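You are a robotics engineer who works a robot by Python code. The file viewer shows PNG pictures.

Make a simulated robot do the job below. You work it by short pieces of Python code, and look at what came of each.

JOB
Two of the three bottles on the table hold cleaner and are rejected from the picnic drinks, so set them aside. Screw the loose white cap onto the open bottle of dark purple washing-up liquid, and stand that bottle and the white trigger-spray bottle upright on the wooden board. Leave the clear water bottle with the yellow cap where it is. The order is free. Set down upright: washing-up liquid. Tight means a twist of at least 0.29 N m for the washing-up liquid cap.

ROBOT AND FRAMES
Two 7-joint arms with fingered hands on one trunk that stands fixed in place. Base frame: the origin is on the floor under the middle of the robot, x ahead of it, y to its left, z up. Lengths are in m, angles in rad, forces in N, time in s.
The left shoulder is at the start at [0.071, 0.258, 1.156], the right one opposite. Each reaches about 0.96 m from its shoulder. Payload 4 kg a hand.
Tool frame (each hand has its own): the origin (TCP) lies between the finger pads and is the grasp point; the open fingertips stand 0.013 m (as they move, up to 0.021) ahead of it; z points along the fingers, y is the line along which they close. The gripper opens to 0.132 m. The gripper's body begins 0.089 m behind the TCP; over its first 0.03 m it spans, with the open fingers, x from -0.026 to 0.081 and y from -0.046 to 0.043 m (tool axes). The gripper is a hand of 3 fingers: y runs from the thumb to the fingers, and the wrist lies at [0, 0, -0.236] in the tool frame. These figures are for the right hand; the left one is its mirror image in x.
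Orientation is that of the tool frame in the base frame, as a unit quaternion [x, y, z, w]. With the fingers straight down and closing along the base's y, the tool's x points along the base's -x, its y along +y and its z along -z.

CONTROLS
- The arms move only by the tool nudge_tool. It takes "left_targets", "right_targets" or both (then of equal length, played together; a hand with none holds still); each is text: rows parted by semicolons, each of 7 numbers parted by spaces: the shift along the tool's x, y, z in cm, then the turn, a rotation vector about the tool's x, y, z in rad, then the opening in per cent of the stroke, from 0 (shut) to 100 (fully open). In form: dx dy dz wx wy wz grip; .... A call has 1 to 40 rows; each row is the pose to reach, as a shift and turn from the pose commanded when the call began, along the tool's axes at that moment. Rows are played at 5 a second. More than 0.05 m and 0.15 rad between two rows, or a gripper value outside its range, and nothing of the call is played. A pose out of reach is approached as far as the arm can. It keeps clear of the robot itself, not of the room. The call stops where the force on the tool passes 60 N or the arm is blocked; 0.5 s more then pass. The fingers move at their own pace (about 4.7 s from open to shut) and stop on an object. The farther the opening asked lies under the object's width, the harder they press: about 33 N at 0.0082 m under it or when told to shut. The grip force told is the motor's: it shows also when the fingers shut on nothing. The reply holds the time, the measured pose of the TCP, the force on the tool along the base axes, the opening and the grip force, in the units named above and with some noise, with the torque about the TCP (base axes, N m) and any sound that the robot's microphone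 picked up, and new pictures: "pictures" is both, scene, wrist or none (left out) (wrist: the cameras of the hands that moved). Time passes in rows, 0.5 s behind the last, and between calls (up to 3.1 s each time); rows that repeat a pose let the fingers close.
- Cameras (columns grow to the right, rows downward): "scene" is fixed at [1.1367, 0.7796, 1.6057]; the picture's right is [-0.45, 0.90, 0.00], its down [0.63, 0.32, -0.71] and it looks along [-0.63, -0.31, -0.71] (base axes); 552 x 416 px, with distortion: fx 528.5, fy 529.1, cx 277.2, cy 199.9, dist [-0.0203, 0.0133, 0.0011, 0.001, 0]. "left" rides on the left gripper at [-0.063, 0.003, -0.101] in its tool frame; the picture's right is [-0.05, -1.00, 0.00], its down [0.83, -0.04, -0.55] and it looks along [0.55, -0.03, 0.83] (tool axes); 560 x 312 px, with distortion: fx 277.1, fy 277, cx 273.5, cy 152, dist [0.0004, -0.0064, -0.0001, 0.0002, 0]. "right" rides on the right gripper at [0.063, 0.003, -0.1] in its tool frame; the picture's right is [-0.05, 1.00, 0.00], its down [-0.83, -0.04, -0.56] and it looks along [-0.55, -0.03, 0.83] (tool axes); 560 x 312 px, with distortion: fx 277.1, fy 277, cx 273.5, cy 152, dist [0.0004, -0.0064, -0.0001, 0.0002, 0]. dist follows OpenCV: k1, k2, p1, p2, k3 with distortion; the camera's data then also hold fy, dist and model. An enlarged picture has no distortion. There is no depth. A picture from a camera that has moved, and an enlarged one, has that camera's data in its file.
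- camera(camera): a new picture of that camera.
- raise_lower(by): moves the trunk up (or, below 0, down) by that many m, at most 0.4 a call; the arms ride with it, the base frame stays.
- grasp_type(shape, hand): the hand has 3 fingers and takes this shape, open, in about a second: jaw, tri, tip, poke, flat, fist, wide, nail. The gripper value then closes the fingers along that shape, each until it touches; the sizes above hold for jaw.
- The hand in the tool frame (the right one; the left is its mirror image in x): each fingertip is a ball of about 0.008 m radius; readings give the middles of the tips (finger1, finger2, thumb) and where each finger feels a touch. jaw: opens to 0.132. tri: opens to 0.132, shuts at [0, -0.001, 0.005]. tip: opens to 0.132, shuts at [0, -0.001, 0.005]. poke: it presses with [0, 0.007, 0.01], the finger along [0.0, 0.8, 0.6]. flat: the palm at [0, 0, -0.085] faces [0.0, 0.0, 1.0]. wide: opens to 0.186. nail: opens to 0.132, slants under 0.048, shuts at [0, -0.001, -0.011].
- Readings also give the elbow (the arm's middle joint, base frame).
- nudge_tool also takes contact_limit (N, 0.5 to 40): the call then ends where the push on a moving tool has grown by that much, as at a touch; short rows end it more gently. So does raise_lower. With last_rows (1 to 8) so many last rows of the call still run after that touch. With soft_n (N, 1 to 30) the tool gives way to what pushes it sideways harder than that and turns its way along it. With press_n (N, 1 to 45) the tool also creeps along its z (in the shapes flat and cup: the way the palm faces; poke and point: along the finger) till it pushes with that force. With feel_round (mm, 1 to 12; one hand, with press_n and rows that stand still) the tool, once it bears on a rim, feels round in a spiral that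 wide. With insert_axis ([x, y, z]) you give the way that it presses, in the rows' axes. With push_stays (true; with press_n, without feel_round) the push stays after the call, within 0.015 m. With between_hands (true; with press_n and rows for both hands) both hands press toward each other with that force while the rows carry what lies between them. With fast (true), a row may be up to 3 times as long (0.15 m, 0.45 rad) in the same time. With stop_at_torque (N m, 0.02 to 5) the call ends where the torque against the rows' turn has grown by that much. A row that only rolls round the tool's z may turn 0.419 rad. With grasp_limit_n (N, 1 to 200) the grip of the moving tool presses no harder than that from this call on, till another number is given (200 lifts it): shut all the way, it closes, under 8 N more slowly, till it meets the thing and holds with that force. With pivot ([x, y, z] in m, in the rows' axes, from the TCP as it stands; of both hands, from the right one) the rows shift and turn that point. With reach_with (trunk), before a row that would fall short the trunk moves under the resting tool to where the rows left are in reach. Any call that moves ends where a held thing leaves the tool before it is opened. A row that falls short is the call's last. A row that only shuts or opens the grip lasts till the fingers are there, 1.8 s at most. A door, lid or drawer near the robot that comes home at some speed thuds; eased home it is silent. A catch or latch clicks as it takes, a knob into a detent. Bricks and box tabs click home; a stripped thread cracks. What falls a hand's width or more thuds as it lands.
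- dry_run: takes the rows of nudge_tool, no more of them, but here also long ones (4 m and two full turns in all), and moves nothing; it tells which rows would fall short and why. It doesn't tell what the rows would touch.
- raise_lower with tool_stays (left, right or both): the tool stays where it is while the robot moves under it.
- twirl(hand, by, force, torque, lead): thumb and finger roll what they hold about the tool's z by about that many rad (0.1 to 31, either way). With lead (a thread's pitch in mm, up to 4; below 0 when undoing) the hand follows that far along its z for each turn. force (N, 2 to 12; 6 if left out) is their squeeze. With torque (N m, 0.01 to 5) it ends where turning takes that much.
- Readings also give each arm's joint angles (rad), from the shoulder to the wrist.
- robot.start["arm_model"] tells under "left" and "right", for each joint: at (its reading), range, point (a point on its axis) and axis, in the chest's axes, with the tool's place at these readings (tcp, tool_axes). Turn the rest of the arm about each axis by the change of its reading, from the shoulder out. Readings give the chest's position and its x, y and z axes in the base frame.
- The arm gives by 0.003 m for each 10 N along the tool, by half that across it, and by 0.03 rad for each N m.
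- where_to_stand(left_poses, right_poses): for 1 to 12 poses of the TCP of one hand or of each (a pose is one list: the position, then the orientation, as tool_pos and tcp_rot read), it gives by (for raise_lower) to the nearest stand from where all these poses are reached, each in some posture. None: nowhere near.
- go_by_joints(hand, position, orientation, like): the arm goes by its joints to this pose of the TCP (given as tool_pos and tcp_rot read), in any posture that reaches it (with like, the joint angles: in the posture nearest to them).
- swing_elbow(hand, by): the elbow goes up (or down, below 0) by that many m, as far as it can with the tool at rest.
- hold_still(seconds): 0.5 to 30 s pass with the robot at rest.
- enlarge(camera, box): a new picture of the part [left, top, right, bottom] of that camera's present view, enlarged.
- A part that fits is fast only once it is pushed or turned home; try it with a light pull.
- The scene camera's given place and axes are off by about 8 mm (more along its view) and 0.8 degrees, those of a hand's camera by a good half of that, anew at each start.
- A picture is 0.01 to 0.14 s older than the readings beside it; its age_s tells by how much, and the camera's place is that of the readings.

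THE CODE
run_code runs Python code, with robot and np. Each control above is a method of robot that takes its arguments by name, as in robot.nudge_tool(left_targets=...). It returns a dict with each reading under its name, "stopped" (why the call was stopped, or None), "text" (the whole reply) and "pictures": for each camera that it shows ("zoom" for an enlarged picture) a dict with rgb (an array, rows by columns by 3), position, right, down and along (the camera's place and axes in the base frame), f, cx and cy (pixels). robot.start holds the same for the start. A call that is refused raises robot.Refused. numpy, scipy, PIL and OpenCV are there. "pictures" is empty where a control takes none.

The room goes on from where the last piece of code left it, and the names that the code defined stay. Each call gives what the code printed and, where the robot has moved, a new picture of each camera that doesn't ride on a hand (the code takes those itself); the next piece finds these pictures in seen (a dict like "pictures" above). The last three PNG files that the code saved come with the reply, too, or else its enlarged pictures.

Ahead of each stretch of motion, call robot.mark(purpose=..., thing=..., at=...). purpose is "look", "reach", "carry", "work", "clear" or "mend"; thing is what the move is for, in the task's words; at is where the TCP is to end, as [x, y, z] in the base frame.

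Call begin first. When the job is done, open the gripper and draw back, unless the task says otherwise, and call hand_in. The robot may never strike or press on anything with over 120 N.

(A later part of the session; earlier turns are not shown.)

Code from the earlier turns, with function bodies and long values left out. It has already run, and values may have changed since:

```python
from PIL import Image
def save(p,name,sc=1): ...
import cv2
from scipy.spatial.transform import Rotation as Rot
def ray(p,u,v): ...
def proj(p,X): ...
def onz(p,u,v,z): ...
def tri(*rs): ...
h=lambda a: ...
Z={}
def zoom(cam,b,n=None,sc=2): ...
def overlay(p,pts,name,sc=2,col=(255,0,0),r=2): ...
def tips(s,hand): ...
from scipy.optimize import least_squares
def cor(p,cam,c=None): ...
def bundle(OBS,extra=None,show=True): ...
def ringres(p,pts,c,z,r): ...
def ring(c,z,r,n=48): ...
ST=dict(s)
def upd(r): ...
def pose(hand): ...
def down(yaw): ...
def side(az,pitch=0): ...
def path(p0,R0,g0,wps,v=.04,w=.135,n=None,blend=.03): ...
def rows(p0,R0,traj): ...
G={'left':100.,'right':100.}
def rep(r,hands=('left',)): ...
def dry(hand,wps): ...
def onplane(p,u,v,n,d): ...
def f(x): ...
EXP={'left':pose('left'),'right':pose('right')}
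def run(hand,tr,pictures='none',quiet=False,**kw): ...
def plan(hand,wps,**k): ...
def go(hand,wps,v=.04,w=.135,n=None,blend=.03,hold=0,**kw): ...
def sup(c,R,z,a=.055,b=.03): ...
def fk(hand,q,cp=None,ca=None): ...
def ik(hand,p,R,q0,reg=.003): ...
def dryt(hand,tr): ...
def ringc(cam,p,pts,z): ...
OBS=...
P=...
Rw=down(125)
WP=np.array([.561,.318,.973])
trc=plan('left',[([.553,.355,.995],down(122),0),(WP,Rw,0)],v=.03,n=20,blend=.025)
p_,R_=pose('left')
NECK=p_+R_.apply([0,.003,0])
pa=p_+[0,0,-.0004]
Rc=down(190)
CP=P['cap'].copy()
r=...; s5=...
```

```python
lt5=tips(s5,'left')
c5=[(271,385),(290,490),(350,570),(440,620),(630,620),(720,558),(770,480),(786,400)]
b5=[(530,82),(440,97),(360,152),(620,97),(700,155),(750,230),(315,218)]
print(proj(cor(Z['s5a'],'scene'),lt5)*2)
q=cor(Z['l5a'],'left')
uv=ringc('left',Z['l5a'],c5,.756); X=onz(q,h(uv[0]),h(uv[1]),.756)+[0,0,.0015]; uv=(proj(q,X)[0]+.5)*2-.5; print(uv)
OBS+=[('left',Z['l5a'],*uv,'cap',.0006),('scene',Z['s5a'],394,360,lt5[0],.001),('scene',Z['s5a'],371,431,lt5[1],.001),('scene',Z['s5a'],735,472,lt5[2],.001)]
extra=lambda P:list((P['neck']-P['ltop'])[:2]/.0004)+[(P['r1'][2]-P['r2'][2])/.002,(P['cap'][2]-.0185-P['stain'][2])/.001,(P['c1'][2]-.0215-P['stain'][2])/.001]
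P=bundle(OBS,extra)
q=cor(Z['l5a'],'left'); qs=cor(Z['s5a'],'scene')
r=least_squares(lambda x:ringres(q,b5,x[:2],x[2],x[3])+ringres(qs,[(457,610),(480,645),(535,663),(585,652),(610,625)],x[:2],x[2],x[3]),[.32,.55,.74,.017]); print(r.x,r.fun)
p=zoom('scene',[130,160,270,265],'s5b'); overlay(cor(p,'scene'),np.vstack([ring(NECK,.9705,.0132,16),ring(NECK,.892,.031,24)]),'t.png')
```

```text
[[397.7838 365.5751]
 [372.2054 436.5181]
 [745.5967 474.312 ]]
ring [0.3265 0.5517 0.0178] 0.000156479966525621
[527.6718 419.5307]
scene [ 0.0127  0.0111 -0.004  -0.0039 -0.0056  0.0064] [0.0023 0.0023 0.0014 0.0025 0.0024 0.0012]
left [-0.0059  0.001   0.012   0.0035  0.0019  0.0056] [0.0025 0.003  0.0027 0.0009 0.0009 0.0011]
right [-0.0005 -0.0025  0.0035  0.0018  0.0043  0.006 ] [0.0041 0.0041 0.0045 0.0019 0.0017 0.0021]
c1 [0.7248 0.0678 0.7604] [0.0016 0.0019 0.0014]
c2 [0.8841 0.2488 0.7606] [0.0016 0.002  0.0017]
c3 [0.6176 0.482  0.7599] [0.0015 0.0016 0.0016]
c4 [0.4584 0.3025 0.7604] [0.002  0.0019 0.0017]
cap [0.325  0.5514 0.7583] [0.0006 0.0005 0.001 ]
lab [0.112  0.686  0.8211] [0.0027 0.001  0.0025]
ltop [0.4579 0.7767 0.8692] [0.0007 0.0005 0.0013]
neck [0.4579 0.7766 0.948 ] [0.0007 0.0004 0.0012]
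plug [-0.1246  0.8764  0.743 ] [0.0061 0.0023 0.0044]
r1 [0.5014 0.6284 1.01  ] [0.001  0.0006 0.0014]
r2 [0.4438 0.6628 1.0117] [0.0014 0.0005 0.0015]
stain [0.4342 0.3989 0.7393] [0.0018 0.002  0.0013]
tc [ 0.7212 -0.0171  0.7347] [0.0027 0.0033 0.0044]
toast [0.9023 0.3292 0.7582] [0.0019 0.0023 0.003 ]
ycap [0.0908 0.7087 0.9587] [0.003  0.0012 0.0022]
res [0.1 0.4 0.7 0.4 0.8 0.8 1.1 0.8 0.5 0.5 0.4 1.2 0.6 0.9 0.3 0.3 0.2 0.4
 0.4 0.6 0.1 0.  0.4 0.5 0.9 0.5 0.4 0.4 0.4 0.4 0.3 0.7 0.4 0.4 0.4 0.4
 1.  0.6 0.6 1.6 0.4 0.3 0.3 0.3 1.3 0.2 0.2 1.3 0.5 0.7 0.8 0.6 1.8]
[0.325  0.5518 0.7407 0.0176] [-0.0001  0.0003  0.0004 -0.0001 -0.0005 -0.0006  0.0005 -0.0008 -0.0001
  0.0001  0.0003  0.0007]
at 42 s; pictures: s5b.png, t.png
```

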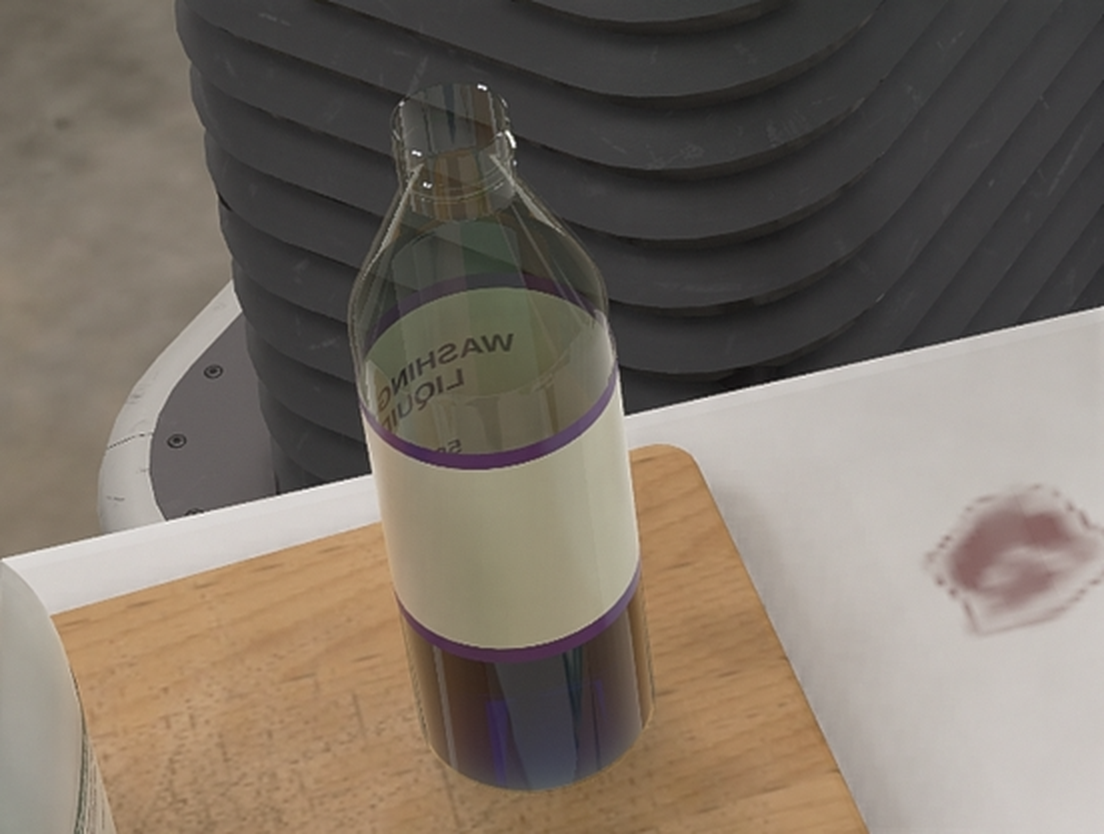

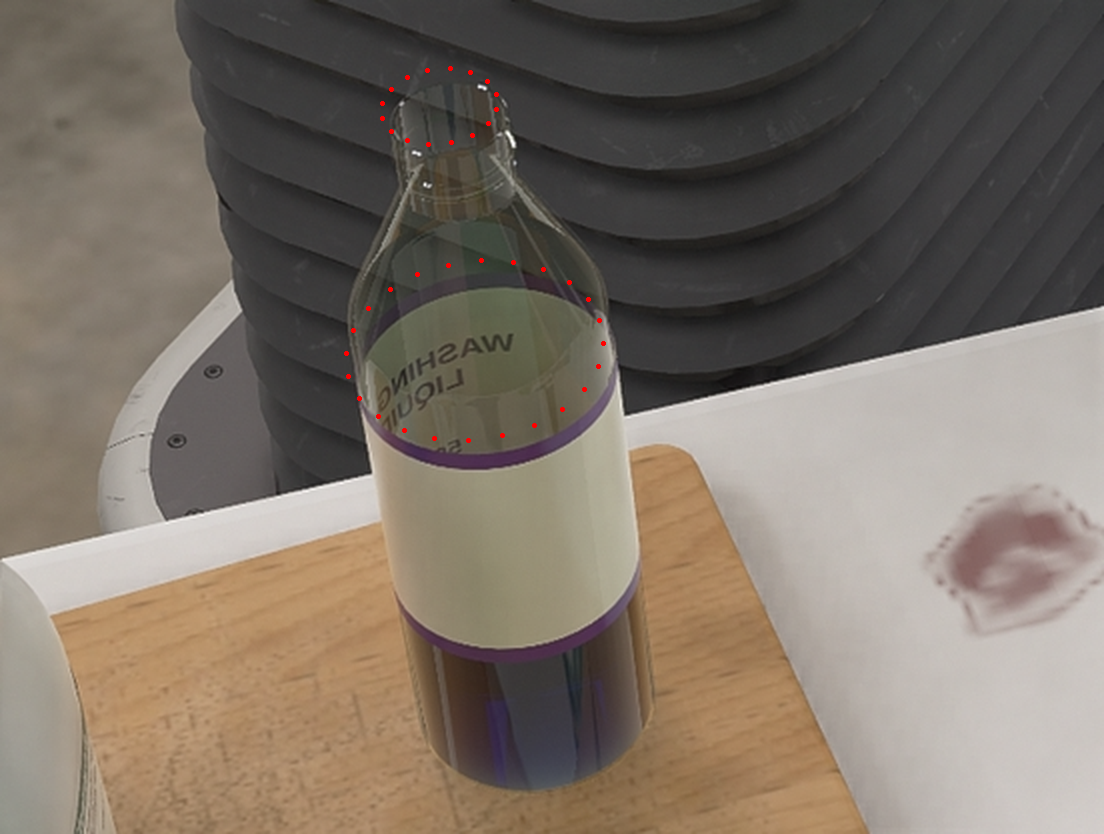

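```python
EXP['left']=(pose('left')[0]+[0,0,.0005],pose('left')[1])
CG=np.array([.325,.5517,.7555])-Rc.apply([0,.002,0])
robot.mark(purpose='reach',thing='loose white cap',at=CG.tolist())
tr=plan('left',[(CG,Rc,37)],v=.011)+[(CG,Rc,g) for g in (32,26,0,0)]
r=run('left',tr,pictures='both',grasp_limit_n=30)
L6=r['pictures']['left']; s6=dict(ST); p=zoom('left',[170,75,350,185],'l6a'); p=zoom('scene',[303,185,383,245],'s6a')
```

```text
t 45.2 stopped None
   left_tool_pos [0.3241, 0.5551, 0.7576]
   left_tcp_rot [0.996, 0.086, 0.0, -0.002]
   left_ft_force [-0.4, -0.1, -0.2]
   left_mean force [-0.07, 0.34, -0.04]
   left_torque [-0.01, -0.01, -0.02]
   left_grip_width 0.0301
   left_grip_force 29.4
   left_shape jaw
   left_fingertips [[-0.0116, 0.022, 0.0041], [0.0122, 0.0217, 0.0036], [0.0, -0.0201, 0.002]]
   left_touch [[-0.0089, 0.0184, 0.0041], [0.0092, 0.0167, 0.0039], [-0.0001, -0.0143, 0.0021]]
   left_joint angles [-0.768, 1.005, 0.805, 1.913, -1.951, 1.471, 1.665]
   left_elbow [-0.0493, 0.5556, 1.0426]
   left joints allow a turn about the tool's z of [4.712, -1.745]
at 45 s; pictures: scene, l6a.png, s6a.png
```

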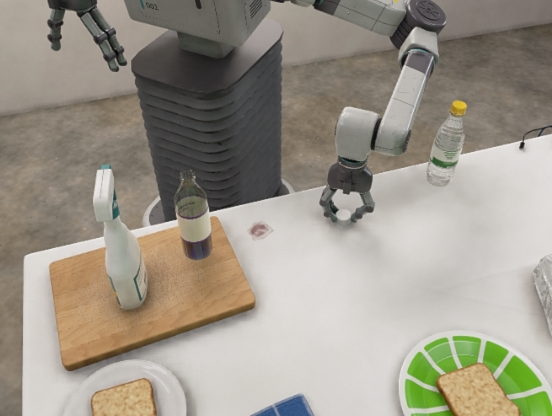

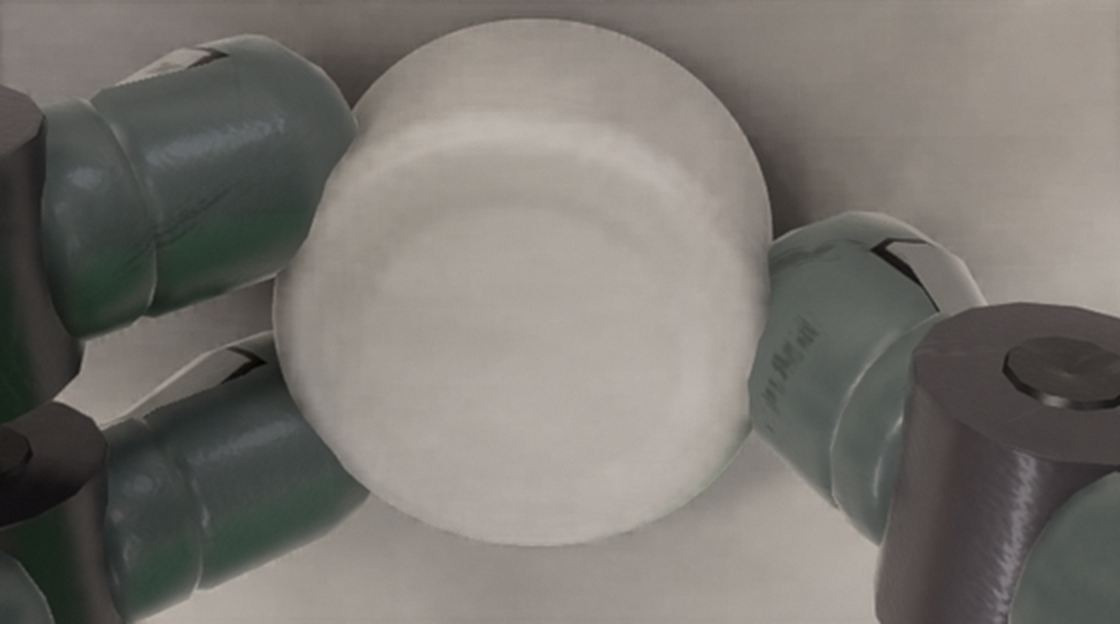

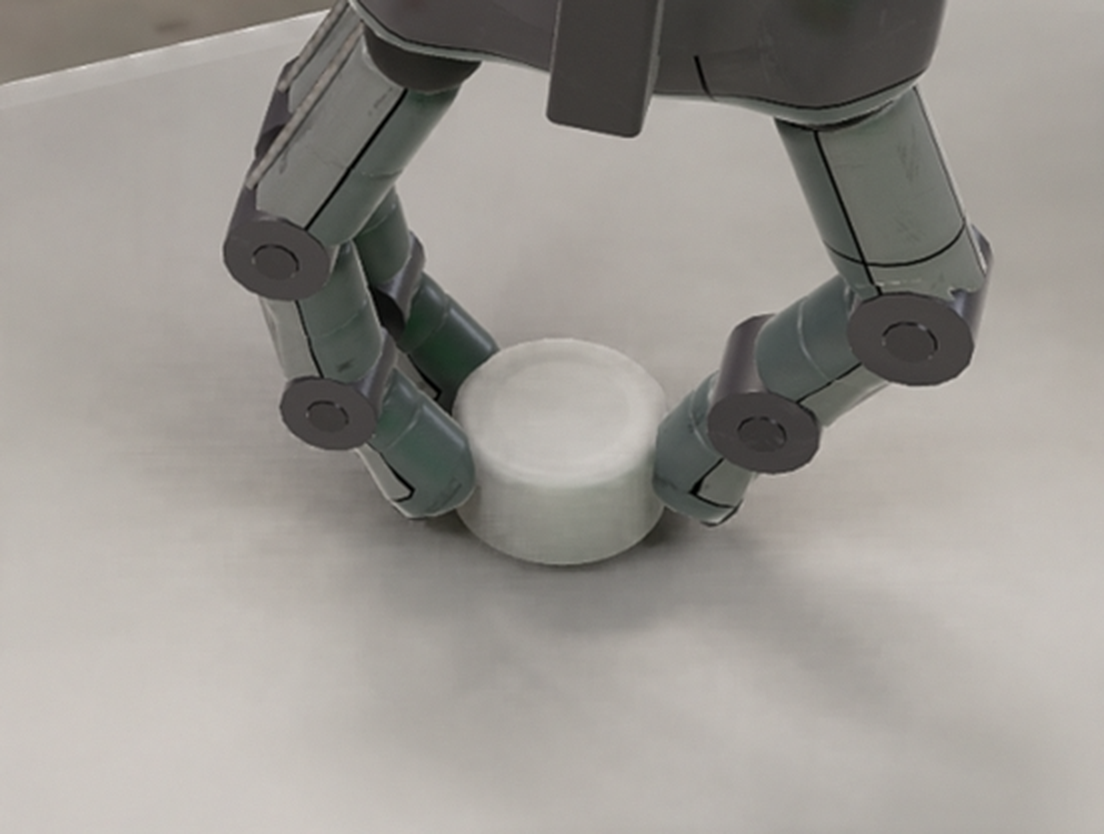

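```python
def ring3res(p,pts,c,ax,r):
    return [np.linalg.norm(onplane(p,h(u),h(v),ax,c@ax)-c)-r for u,v in pts]
def fitcap(views,tp,tR,hh=None,rb=None,rt_=None):
    def f(x):
        c=tp+tR.apply(x[:3]); ax=tR.apply(np.array([x[3],x[4],-1])/np.linalg.norm([x[3],x[4],1])); res=[]
        for p,bot,top in views: res+=ring3res(p,bot,c,ax,x[6])+ring3res(p,top,c+ax*x[5],ax,x[7])
        if hh: res+=[x[5]-hh,x[6]-rb,x[7]-rt_]
        return res
    r=least_squares(f,[0,.002,.017,0,0,.0158,.0174,.0177]); C=np.linalg.inv(r.jac.T@r.jac)*np.mean(r.fun**2)
    print(r.x,'sd',np.sqrt(np.diag(C)),'max',np.abs(r.fun).max()); return r.x
x5=fitcap([(cor(Z['l5a'],'left'),b5,c5),(cor(Z['s5a'],'scene'),[(457,610),(480,645),(535,663),(585,652),(610,625)],[(463,540),(490,511),(535,499),(580,509),(610,535)])],np.array(s5['left_tool_pos']),Rot.from_quat(s5['left_tcp_rot']))
b6=[(362,97),(410,51),(470,25),(535,18),(600,28),(670,62),(730,120),(765,185)]
t6=[(273,310),(290,385),(385,502),(450,533),(530,546),(610,537),(680,503),(735,452)]
sb6=[(468,528),(500,552),(560,565),(615,554),(650,528)]; st6=[(458,395),(490,359),(530,342),(565,338),(610,347),(650,377)]
x6=fitcap([(cor(Z['l6a'],'left'),b6,t6),(cor(Z['s6a'],'scene'),sb6,st6)],*pose('left'))
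```

```text
[ 0.0003 -0.0007  0.0567  0.1648  0.0823  0.1488  0.0176  0.0872] sd [0.0012 0.0008 0.0034 0.0053 0.0367 0.0114 0.0014 0.0078] max 0.005351613067168137
[-0.0004  0.0037  0.0164 -0.0198  0.0147  0.0167  0.0181  0.0173] sd [0.0003 0.0003 0.0009 0.0455 0.0358 0.0012 0.0003 0.0004] max 0.0013034818482973547
at 45 s; pictures: none, as the robot has not moved
```

```python
EXP['left']=pose('left'); EXP['right']=pose('right')
CO=np.array([0,.003,.0164]); BC=np.array([.5585,.316,0.])
Rk=down(220); HV=BC+[0,0,1.055]-Rk.apply([CO[0],CO[1],0])
Rr=side(52,12); bp=BC+[0,0,.868]
p_=EXP['left'][0]
N=26
trl=plan('left',[(p_+[.003,-.003,.07],down(191),0),([.47,.405,1.04,][:3],down(212),0),(HV,Rk,0)],v=.03,n=N,blend=.035)
trr=plan('right',[(bp-Rr.apply([0,0,.135])+[0,0,.012],Rr,80),(bp-Rr.apply([0,0,.075]),Rr,76)],v=.03,w=.12,n=N,blend=.03)
for tr_ in (trl,trr): print(max(np.linalg.norm(a[0]-b[0]) for a,b in zip(tr_,tr_[1:])),max((a[1].inv()*b[1]).magnitude() for a,b in zip(tr_,tr_[1:])))
print(robot.dry_run(left_targets=rows(*EXP['left'],trl),right_targets=rows(*EXP['right'],trr))['text'])
dryt('right',trr+[(bp-Rr.apply([0,0,.04]),Rr,75),(bp,Rr,75)])
q=np.array(ST['right_joint angles'])
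for i,(a,b,g) in enumerate(trr):
    q,e=ik('right',a,b,q)
    if i%3==1: print(i,q,round(e,4),fk('right',q)[2][3])
```

```text
0.020367340336555913 0.025283723537287767
0.024608018117508373 0.11257792379274668
every row is in reach
left fingertips at the last pose, as now bent (base frame): [[0.562, 0.294, 1.05], [0.581, 0.31, 1.05], [0.544, 0.334, 1.052]]
right fingertips at the last pose, as now bent (base frame): [[0.574, 0.217, 0.895], [0.571, 0.213, 0.871], [0.454, 0.306, 0.883]]
28 every row is in reach
right fingertips at the last pose, as now bent (base frame): [[0.619, 0.275, 0.879], [0.616, 0.271, 0.856], [0.499, 0.364, 0.868]]
1 [ 1.8765  0.1972 -1.2164  1.7409  1.7918 -1.8511  0.1208] 0.0 [ 0.4065 -0.2961  1.2087]
4 [ 1.7598  0.2769 -1.1914  1.8226  1.7599 -1.6511  0.351 ] 0.0 [ 0.4061 -0.3232  1.17  ]
7 [ 1.6253  0.3644 -1.1834  1.9379  1.6649 -1.4208  0.5886] 0.0 [ 0.398  -0.3523  1.1262]
10 [ 1.4715  0.4415 -1.2003  2.0613  1.4774 -1.1757  0.8566] 0.0 [ 0.3815 -0.3771  1.0783]
13 [ 1.276   0.4788 -1.232   2.157   1.146  -0.9614  1.1817] 0.0 [ 0.3559 -0.3886  1.0208]
16 [ 0.9901  0.4318 -1.2245  2.1798  0.6774 -0.8449  1.5162] 0.0 [ 0.3103 -0.3738  0.9423]
19 [ 0.6428  0.2865 -1.1661  2.112   0.1954 -0.771   1.7634] 0.0 [ 0.2303 -0.3268  0.8628]
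22 [ 0.3476  0.0694 -1.084   1.9433 -0.1906 -0.6381  1.9193] 0.0 [ 0.1413 -0.2543  0.823 ]
25 [ 0.377  -0.0522 -1.0616  1.7387 -0.2211 -0.5486  1.932 ] 0.0 [ 0.1511 -0.2134  0.8283]
at 45 s; pictures: scene
```

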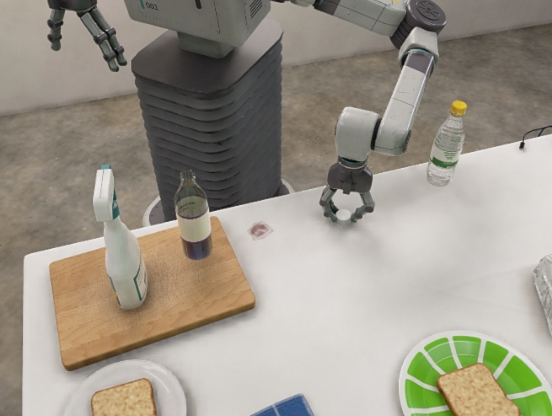

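```python
robot.mark(purpose='carry',thing='loose white cap',at=[float(HV[0]),float(HV[1]),.98])
r=upd(robot.nudge_tool(left_targets=rows(*EXP['left'],trl),right_targets=rows(*EXP['right'],trr),pictures='both')); G['right']=76
print(r['text']); s7=dict(ST)
EXP['left']=pose('left'); EXP['right']=pose('right')
R7=r['pictures']['right']; L7=r['pictures']['left']
overlay(cor(R7,'right'),np.vstack([ring(BC,.7615,.031,24),ring(BC,.816,.031,24),ring(BC,.891,.031,24)]),'r.png')
p=zoom('left',[170,30,390,185],'l7a'); p=zoom('scene',[110,90,270,210],'s7a')
```

```text
time: 51.6
left_tool_pos: [0.5581, 0.319, 1.053]
left_tcp_rot: [0.939, 0.344, 0.002, 0.0]
left_ft_force: [-0.6, -1.0, 0.2]
left_torque: [0.0, 0.01, 0.01]
left_grip_width: 0.03
left_grip_force: 30.2
left_shape: jaw
left_fingertips: [[-0.0116, 0.022, 0.0041], [0.0122, 0.0217, 0.0036], [0.0, -0.0201, 0.002]]
left_touch: [[-0.0092, 0.0187, 0.0039], [0.0099, 0.0172, 0.004], [0.0007, -0.0143, 0.0019]]
left_joint angles: [-0.688, 2.157, 0.983, 1.595, -1.21, 1.578, 2.775]
left_elbow: [0.2437, 0.5314, 1.2781]
right_tool_pos: [0.5121, 0.2585, 0.8818]
right_tcp_rot: [0.697, 0.343, 0.566, -0.276]
right_ft_force: [-0.6, -0.2, -0.4]
right_torque: [-0.02, 0.02, -0.01]
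right_grip_width: 0.0977
right_grip_force: 0.1
right_shape: jaw
right_fingertips: [[0.012, 0.0574, 0.0051], [-0.012, 0.0591, 0.0043], [-0.0003, -0.06, 0.0039]]
right_joint angles: [0.475, 0.03, -1.15, 1.744, -0.293, -0.548, 2.136]
right_elbow: [0.1805, -0.2402, 0.8331]
left joints allow a turn about the tool's z of: [5.76, -0.175]
right joints allow a turn about the tool's z of: [0.524, -6.283]
trunk travel left (down, up): [-0.193, 0.268]
chest position: [0.036, 0.0032, 1.1628]
chest axes: [[0.9823, -0.0004, -0.1875], [0.0, 1.0, -0.0019], [0.1875, 0.0019, 0.9823]]
at 52 s; pictures: scene, r.png, l7a.png, s7a.png
```

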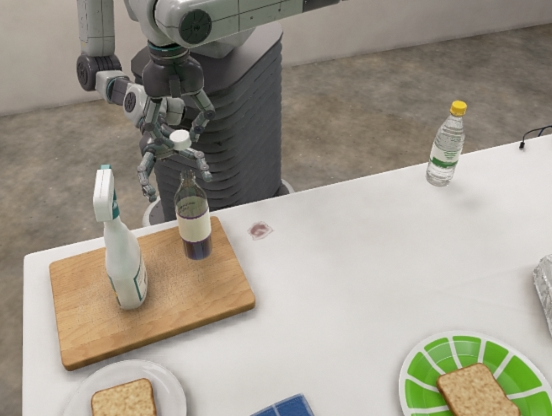

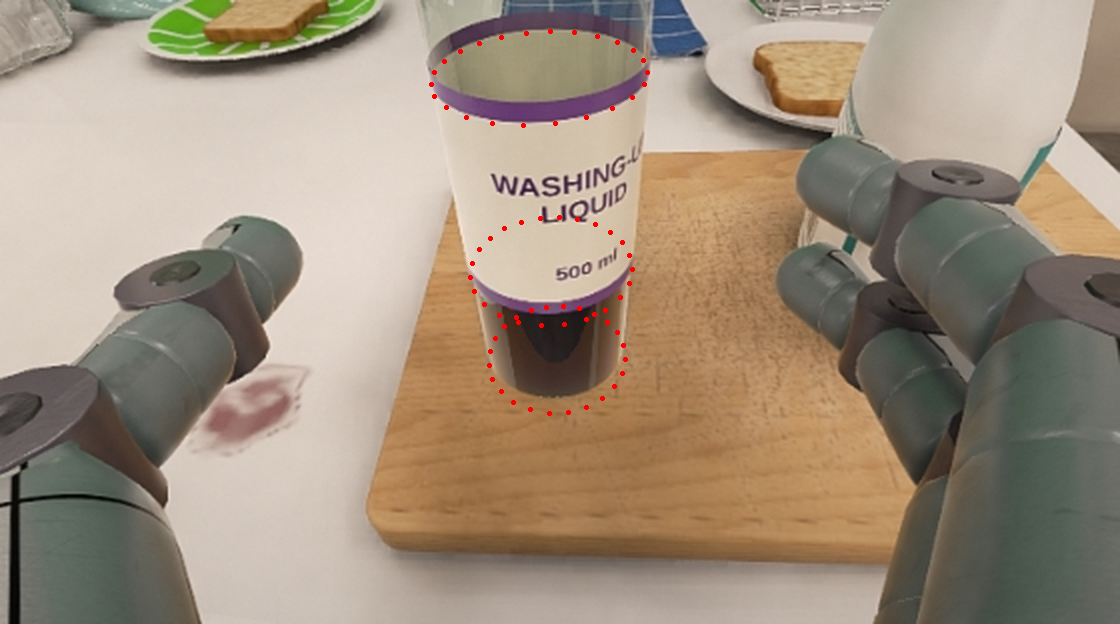

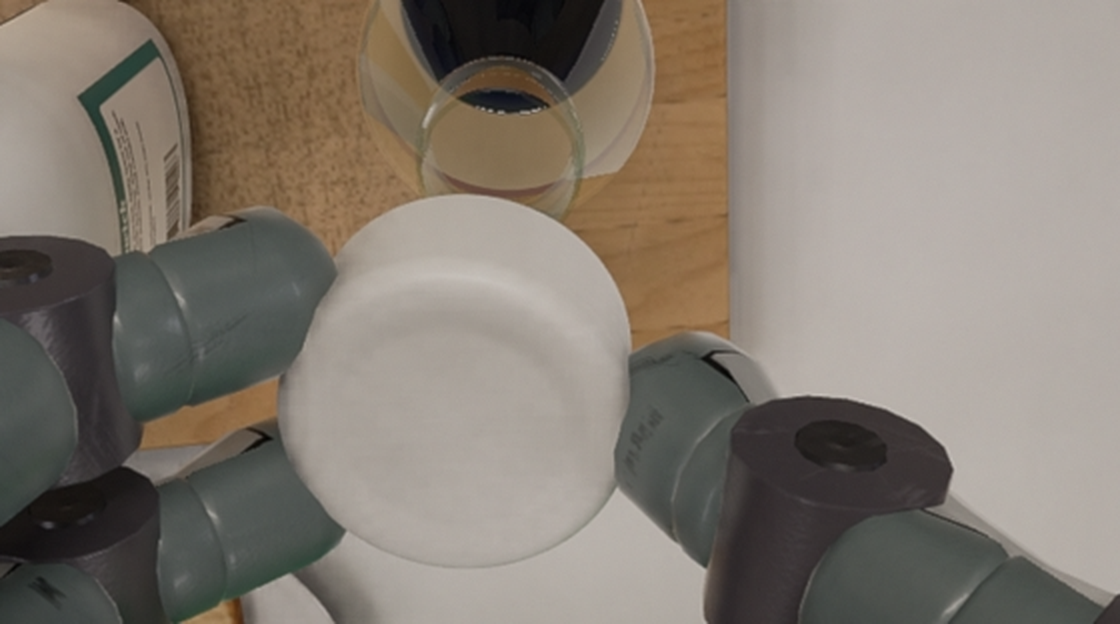

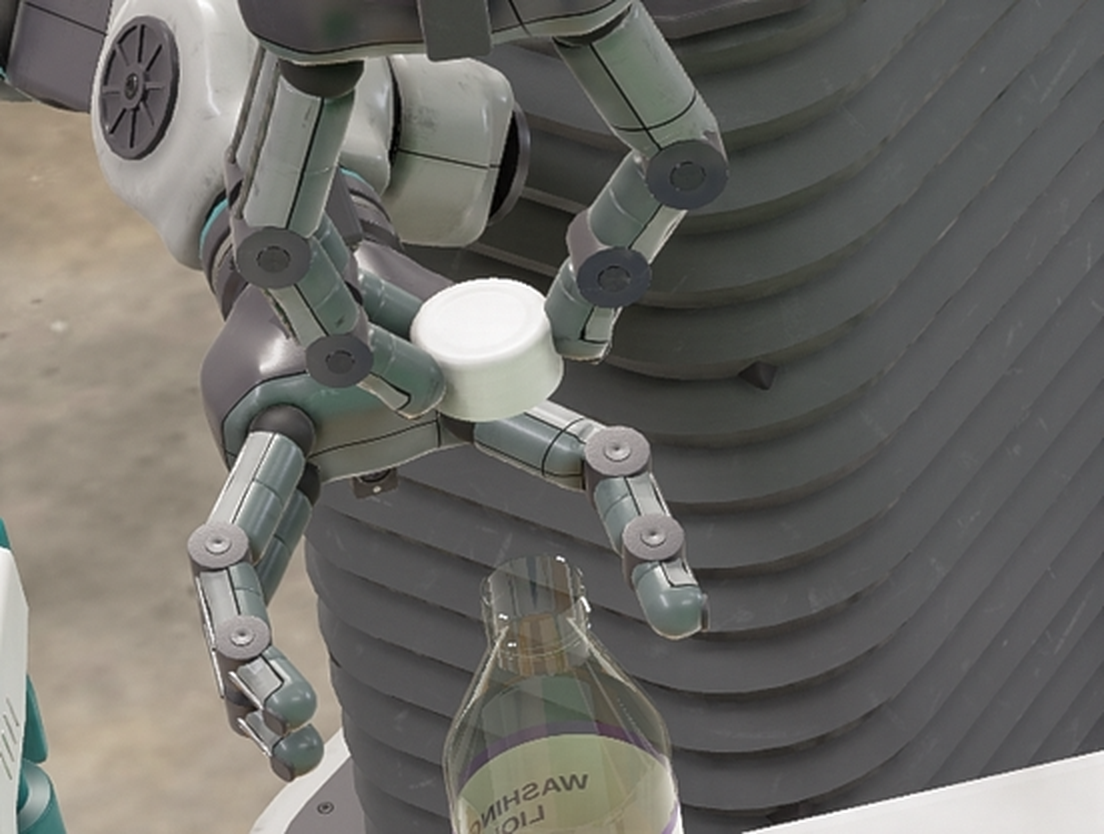

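```python
p=zoom('right',[130,0,420,162],'r7a'); p=zoom('left',[205,5,345,100],'l7b'); p=zoom('scene',[158,162,218,207],'s7b')
print(Z['r7a']['position'],R7['position'])
```

```text
[0.4625 0.1873 0.9661] [0.4625 0.1873 0.9661]
at 52 s; pictures: r7a.png, l7b.png, s7b.png
```

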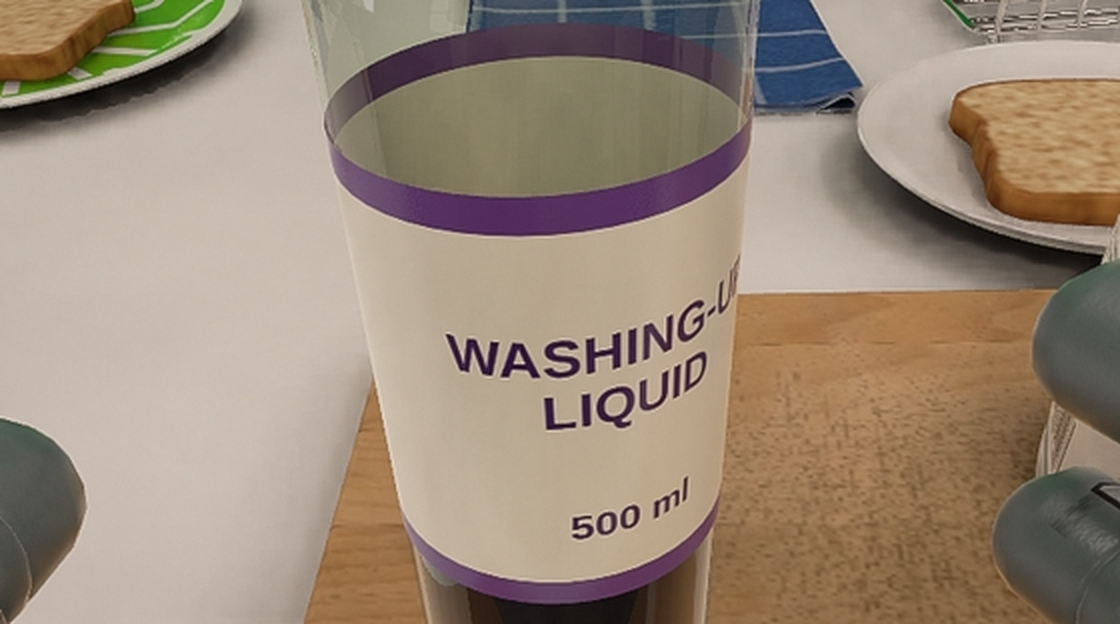

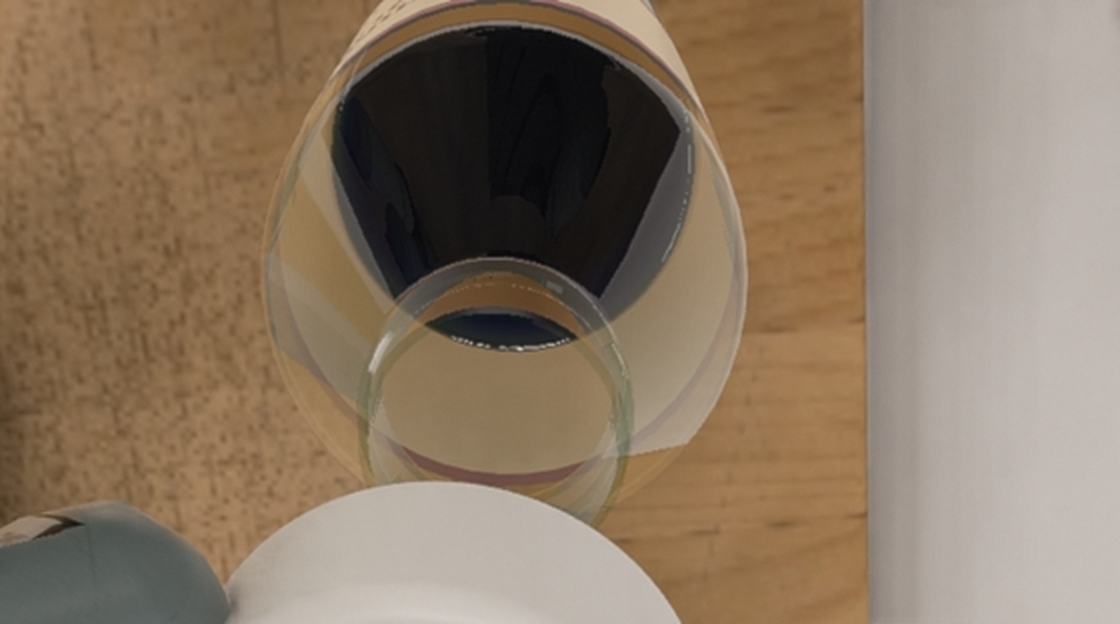

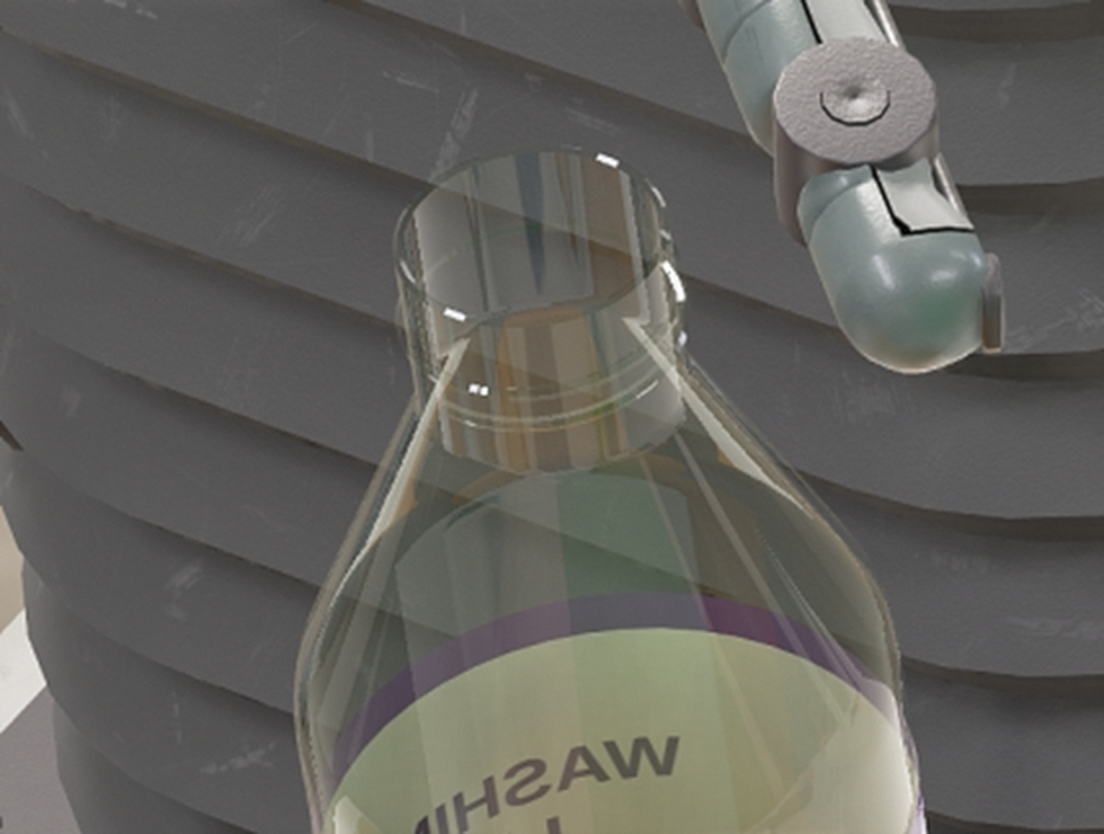

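```python
t7r=[(325,115),(345,160),(420,190),(510,198),(600,191),(690,165),(740,130),(560,23),(470,30),(380,59),(650,32),(720,58)]
t7l=[(500,474),(420,460),(580,463),(490,6),(420,19),(570,16),(640,50)]
n7s=[(560,146),(500,152),(440,180),(403,220),(398,255),(425,300),(470,321),(520,323),(600,303),(650,268),(666,222),(645,178),(607,155)]
t7s=[(495,274),(440,283),(560,283),(380,425),(420,447),(470,455),(520,450),(570,428),(605,392)]
rt7=tips(s7,'right'); print(proj(cor(Z['s7a'],'scene'),rt7)*2)
OBS+=[('right',Z['r7a'],*ringc('right',Z['r7a'],t7r,.8915),'ltop2',.001),('left',Z['l7b'],*ringc('left',Z['l7b'],t7l,.8915),'ltop2',.001),('scene',Z['s5b'],*ringc('scene',Z['s5b'],t7s,.8915),'ltop2',.0005),
('scene',Z['s7b'],*ringc('scene',Z['s7b'],n7s,.9695),'neck2',.0005),('right',R7,373,518,'c4',.003),('right',R7,250,410,'stain',.003),
('scene',Z['s7a'],289,701,rt7[0],.001),('scene',Z['s7a'],297,752,rt7[1],.001),('scene',Z['s7a'],676,610,rt7[2],.001)]
extra2=lambda P:extra(P)+list((P['neck2']-P['ltop2'])[:2]/.0004)+[(P['neck2'][2]-P['neck'][2]-.0215)/.001,(P['ltop2'][2]-P['ltop'][2]-.0215)/.001]
P=bundle(OBS,extra2)
b7=[(340,252),(390,210),(465,194),(540,213),(595,255),(625,310)]; t7=[(279,400),(295,470),(350,533),(410,560),(470,568),(540,555),(595,516)]
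sb7=[(445,414),(485,421),(525,411),(555,389)]; st7=[(413,325),(435,296),(465,281),(495,278),(525,284)]
x7=fitcap([(cor(Z['l7a'],'left'),b7,t7),(cor(Z['s7a'],'scene'),sb7,st7)],*pose('left'))
x6=fitcap([(cor(Z['l6a'],'left'),b6,t6),(cor(Z['s6a'],'scene'),sb6,st6)],np.array(s6['left_tool_pos']),Rot.from_quat(s6['left_tcp_rot']))
```

```text
[[294.3117 702.6837]
 [295.0366 750.6091]
 [680.9357 608.334 ]]
ring [0.5668 0.3274 0.034 ] 0.0009744376452460249
ring [0.5591 0.3178 0.0306] 0.0003103808786734871
ring [0.5594 0.318  0.0313] 0.0003212384935704707
ring [0.5589 0.3171 0.0131] 0.0003985829005861679
scene [ 0.0123  0.0104 -0.0048 -0.0028 -0.0063  0.0071] [0.0023 0.0021 0.001  0.0023 0.0023 0.001 ]
left [-0.0053  0.001   0.0114  0.0037  0.0024  0.0057] [0.0024 0.0029 0.0027 0.0009 0.0008 0.0011]
right [0.0012 0.0002 0.0022 0.0012 0.006  0.0077] [0.0039 0.0036 0.0042 0.0012 0.0014 0.0017]
c1 [0.7252 0.0687 0.7608] [0.0015 0.0016 0.0012]
c2 [0.8839 0.2496 0.761 ] [0.0015 0.0017 0.0015]
c3 [0.6177 0.4823 0.7604] [0.0015 0.0015 0.0014]
c4 [0.4585 0.3024 0.7606] [0.0016 0.0016 0.0014]
cap [0.3251 0.5515 0.7589] [0.0006 0.0005 0.0009]
lab [0.1119 0.6857 0.8212] [0.0027 0.001  0.0024]
ltop [0.4582 0.7766 0.8705] [0.0007 0.0004 0.0009]
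ltop2 [0.5597 0.3186 0.8925] [0.0006 0.0006 0.0008]
neck [0.4582 0.7766 0.9491] [0.0007 0.0004 0.0009]
neck2 [0.5597 0.3185 0.9708] [0.0007 0.0007 0.0009]
plug [-0.1243  0.8757  0.7434] [0.006  0.0022 0.0043]
r1 [0.501  0.6285 1.0102] [0.001  0.0006 0.0013]
r2 [0.4434 0.6628 1.0118] [0.0013 0.0005 0.0014]
stain [0.4348 0.3992 0.7398] [0.0016 0.0017 0.0011]
tc [ 0.7217 -0.0158  0.7356] [0.0026 0.0031 0.0042]
toast [0.902  0.3299 0.7585] [0.0019 0.0021 0.0029]
ycap [0.0906 0.7084 0.9589] [0.0029 0.0011 0.0022]
res [0.3 0.6 0.8 0.2 0.5 1.1 1.1 0.8 0.6 0.3 0.4 0.8 0.6 1.2 0.4 0.4 0.2 0.4
 0.3 0.7 0.2 0.2 0.5 0.5 0.7 0.3 0.4 0.4 0.4 0.4 0.4 0.8 0.5 0.4 0.4 0.4
 0.9 0.5 0.6 1.6 0.4 0.3 0.5 0.2 1.4 0.4 0.  1.3 0.4 0.9 0.9 0.9 1.7 1.2
 0.8 0.5 0.3 0.7 0.5 1.4 0.8 1.3]
[-0.0018  0.0031  0.0127  0.0199  0.0837  0.0165  0.018   0.0171] sd [0.0001 0.0001 0.0004 0.0165 0.0141 0.0005 0.0002 0.0002] max 0.0004417194809555325
[-0.0003  0.0035  0.016  -0.0163  0.0195  0.0168  0.018   0.0172] sd [0.0002 0.0003 0.0008 0.0429 0.0337 0.0011 0.0003 0.0004] max 0.0012275693614458051
at 52 s; pictures: none, as the robot has not moved
```

```python
p=zoom('left',[170,75,350,185],'l7c'); p=zoom('scene',[150,117,210,162],'s7c')
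a=np.asarray(Z['l6a']['rgb']).astype(float).mean(2); b=np.asarray(Z['l7c']['rgb']).astype(float).mean(2)
e=lambda i:np.clip(np.hypot(cv2.Sobel(i,-1,1,0),cv2.Sobel(i,-1,0,1))*3,0,255)
Image.fromarray(np.dstack([e(a),e(b),e(b)]).astype(np.uint8)).resize((1120,624),Image.LANCZOS).save('t.png')
```

```text
at 52 s; pictures: l7c.png, s7c.png, t.png
```

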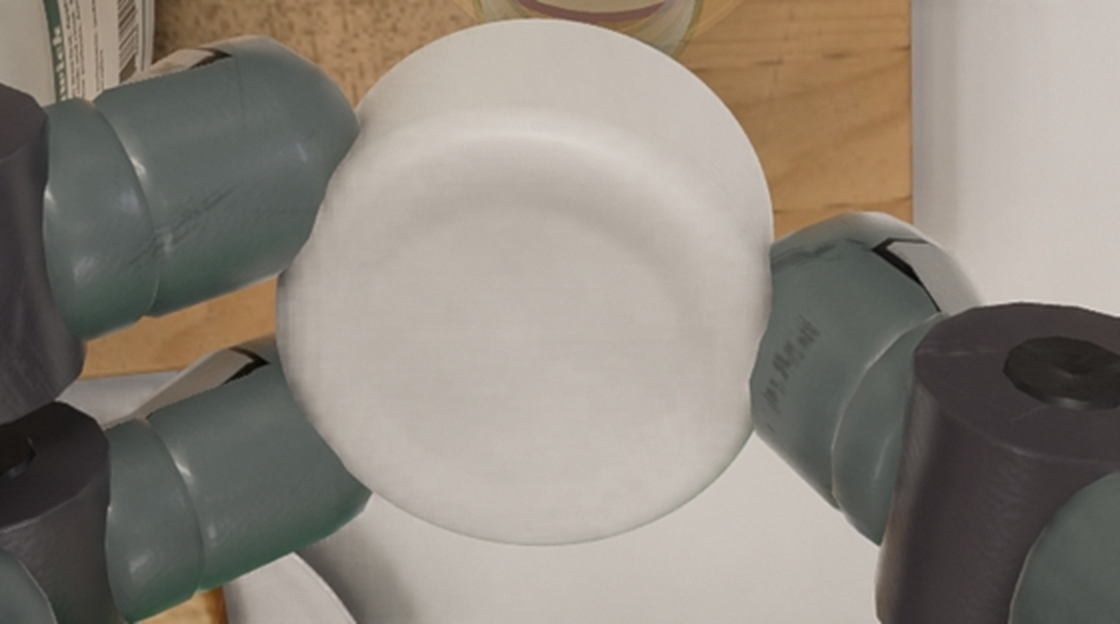

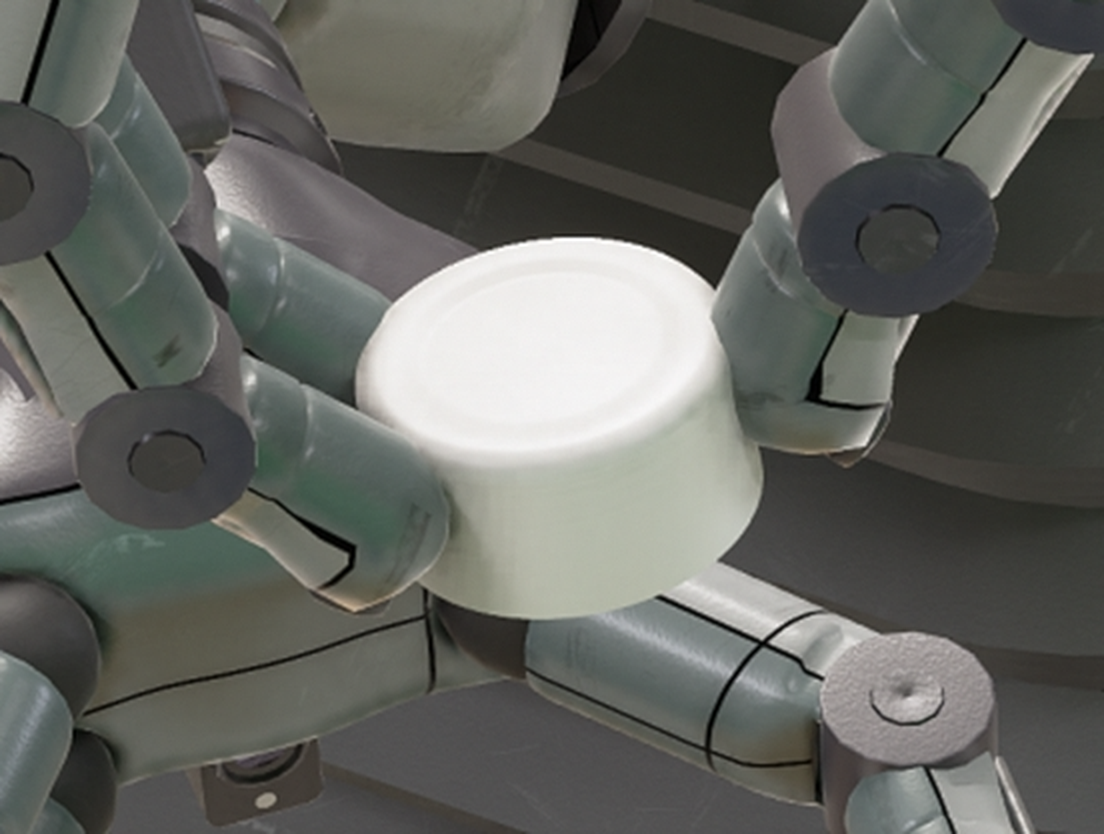

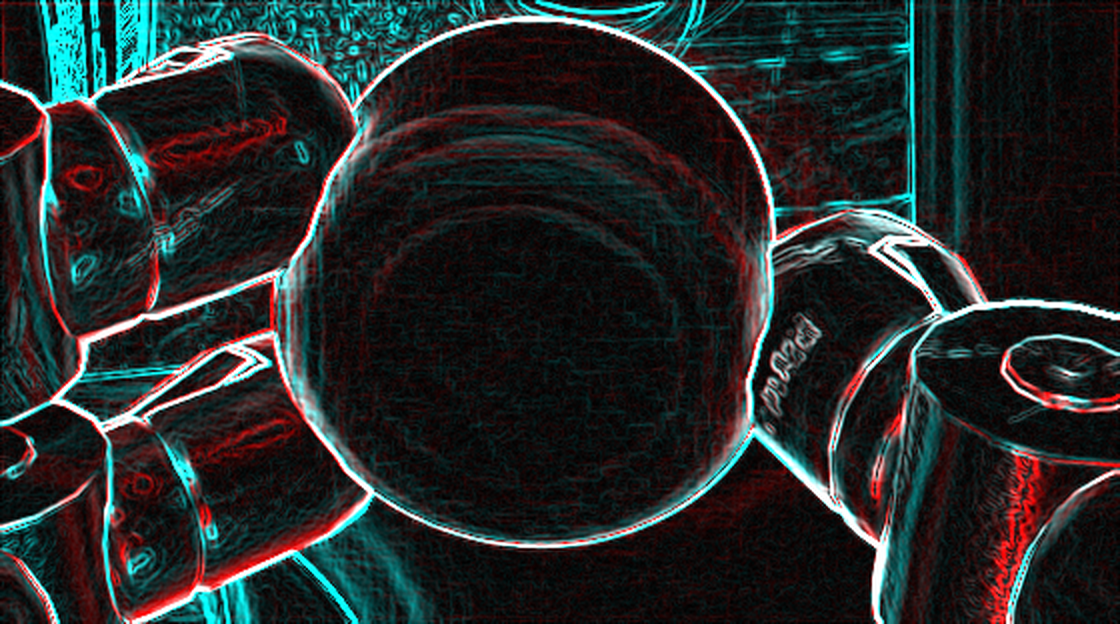

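```python
sb=[(425,586),(470,608),(540,619),(610,612),(680,585),(735,542),(760,495),(761,460)]
st=[(356,385),(365,340),(395,298),(450,262),(520,241),(580,237),(640,245),(690,267)]
tp,tR=pose('left')
for hh,rb,r2 in ((.0165,.0178,.0175),):
    print('scene'); xa=fitcap([(cor(Z['s7c'],'scene'),sb,st)],tp,tR,hh,rb,r2)
    print('left'); xb=fitcap([(cor(Z['l7c'],'left'),b6,t6)],tp,tR,hh,rb,r2)
print('both'); xc=fitcap([(cor(Z['s7c'],'scene'),sb,st),(cor(Z['l7c'],'left'),b6,t6)],tp,tR)
# reference: level cap on the table, same method
for nm,cam,bo,to,z0 in (('l5a','left',b5,c5,.7405),('l7c','left',b6,t6,tp[2]-.015),('s7c','scene',sb,st,tp[2]-.015),('s6a','scene',sb6,st6,.7425)):
    print(nm); ringc(cam,Z[nm],bo,z0); ringc(cam,Z[nm],to,z0+.0165)
print(tp+tR.apply([0,.003,0]))
```

```text
scene
[-0.0078  0.0037  0.0177  0.0456  0.0381  0.0165  0.0178  0.0175] sd [0.0015 0.0001 0.0011 0.0034 0.0031 0.     0.     0.    ] max 0.0001012838895674828
left
[-0.0016  0.0034  0.013  -0.0777  0.0349  0.0165  0.0179  0.0174] sd [0.0002 0.0001 0.0004 0.0299 0.01   0.0001 0.0001 0.0001] max 0.00017790150969411445
both
[-0.0018  0.0036  0.0136  0.0098  0.0432  0.017   0.0177  0.0173] sd [0.0001 0.0001 0.0003 0.0135 0.0097 0.0004 0.0001 0.0001] max 0.0004412094346512886
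l5a
ring [0.3254 0.5514 0.0175] 0.00013093416761299562
ring [0.3258 0.5516 0.0177] 0.00015359676646704845
l7c
ring [0.5597 0.3156 0.0181] 0.00020870501005392297
ring [0.5601 0.3156 0.0177] 0.00023680242860494097
s7c
ring [0.558  0.3133 0.018 ] 0.00027832777118799723
ring [0.5576 0.3134 0.0176] 0.00026266333810061673
s6a
ring [0.3254 0.5522 0.0175] 0.0001922376444853588
ring [0.325  0.5526 0.0173] 0.00046851693339550193
[0.56   0.3167 1.053 ]
at 52 s; pictures: none, as the robot has not moved
```

```python
BC=np.array([.5597,.3185,0]); bp=BC+[0,0,.869]-Rr.apply([0,0,.002])
robot.mark(purpose='reach',thing='open bottle of washing-up liquid (to hold it)',at=bp.tolist())
tr=plan('right',[(bp,Rr,62)],v=.016)+[(bp,Rr,g) for g in (56,51,45,0,0)]
r=run('right',tr,pictures='both',grasp_limit_n=25); print(r['left_tool_pos'],r['left_tcp_rot']); s8=dict(ST)
save(r['pictures']['right'],'r.png',2); p=zoom('left',[205,5,345,100],'l8b'); p=zoom('scene',[130,160,270,265],'s8b')
```

```text
t 57.0 stopped None
   right_tool_pos [0.5588, 0.3143, 0.8707]
   right_tcp_rot [0.701, 0.339, 0.564, -0.276]
   right_ft_force [0.5, 0.5, -1.5]
   right_mean force [0.06, 0.3, -0.17]
   right_torque [0.01, 0.02, 0.0]
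   right_grip_width 0.0552
   right_grip_force 24.4
   right_shape jaw
   right_fingertips [[0.0115, 0.0354, 0.0048], [-0.0127, 0.0358, 0.0047], [-0.0001, -0.0371, 0.0038]]
   right_touch [[0.0109, 0.03, 0.0042], [-0.011, 0.0311, 0.005], [0.0001, -0.0308, 0.0015]]
   right_joint angles [0.564, -0.152, -1.121, 1.442, -0.311, -0.452, 2.171]
   right_elbow [0.206, -0.1774, 0.8541]
   right joints allow a turn about the tool's z of [0.0, -6.283]
[0.5581, 0.3186, 1.0532] [0.939, 0.344, 0.002, 0.0]
at 57 s; pictures: scene, r.png, l8b.png, s8b.png
```

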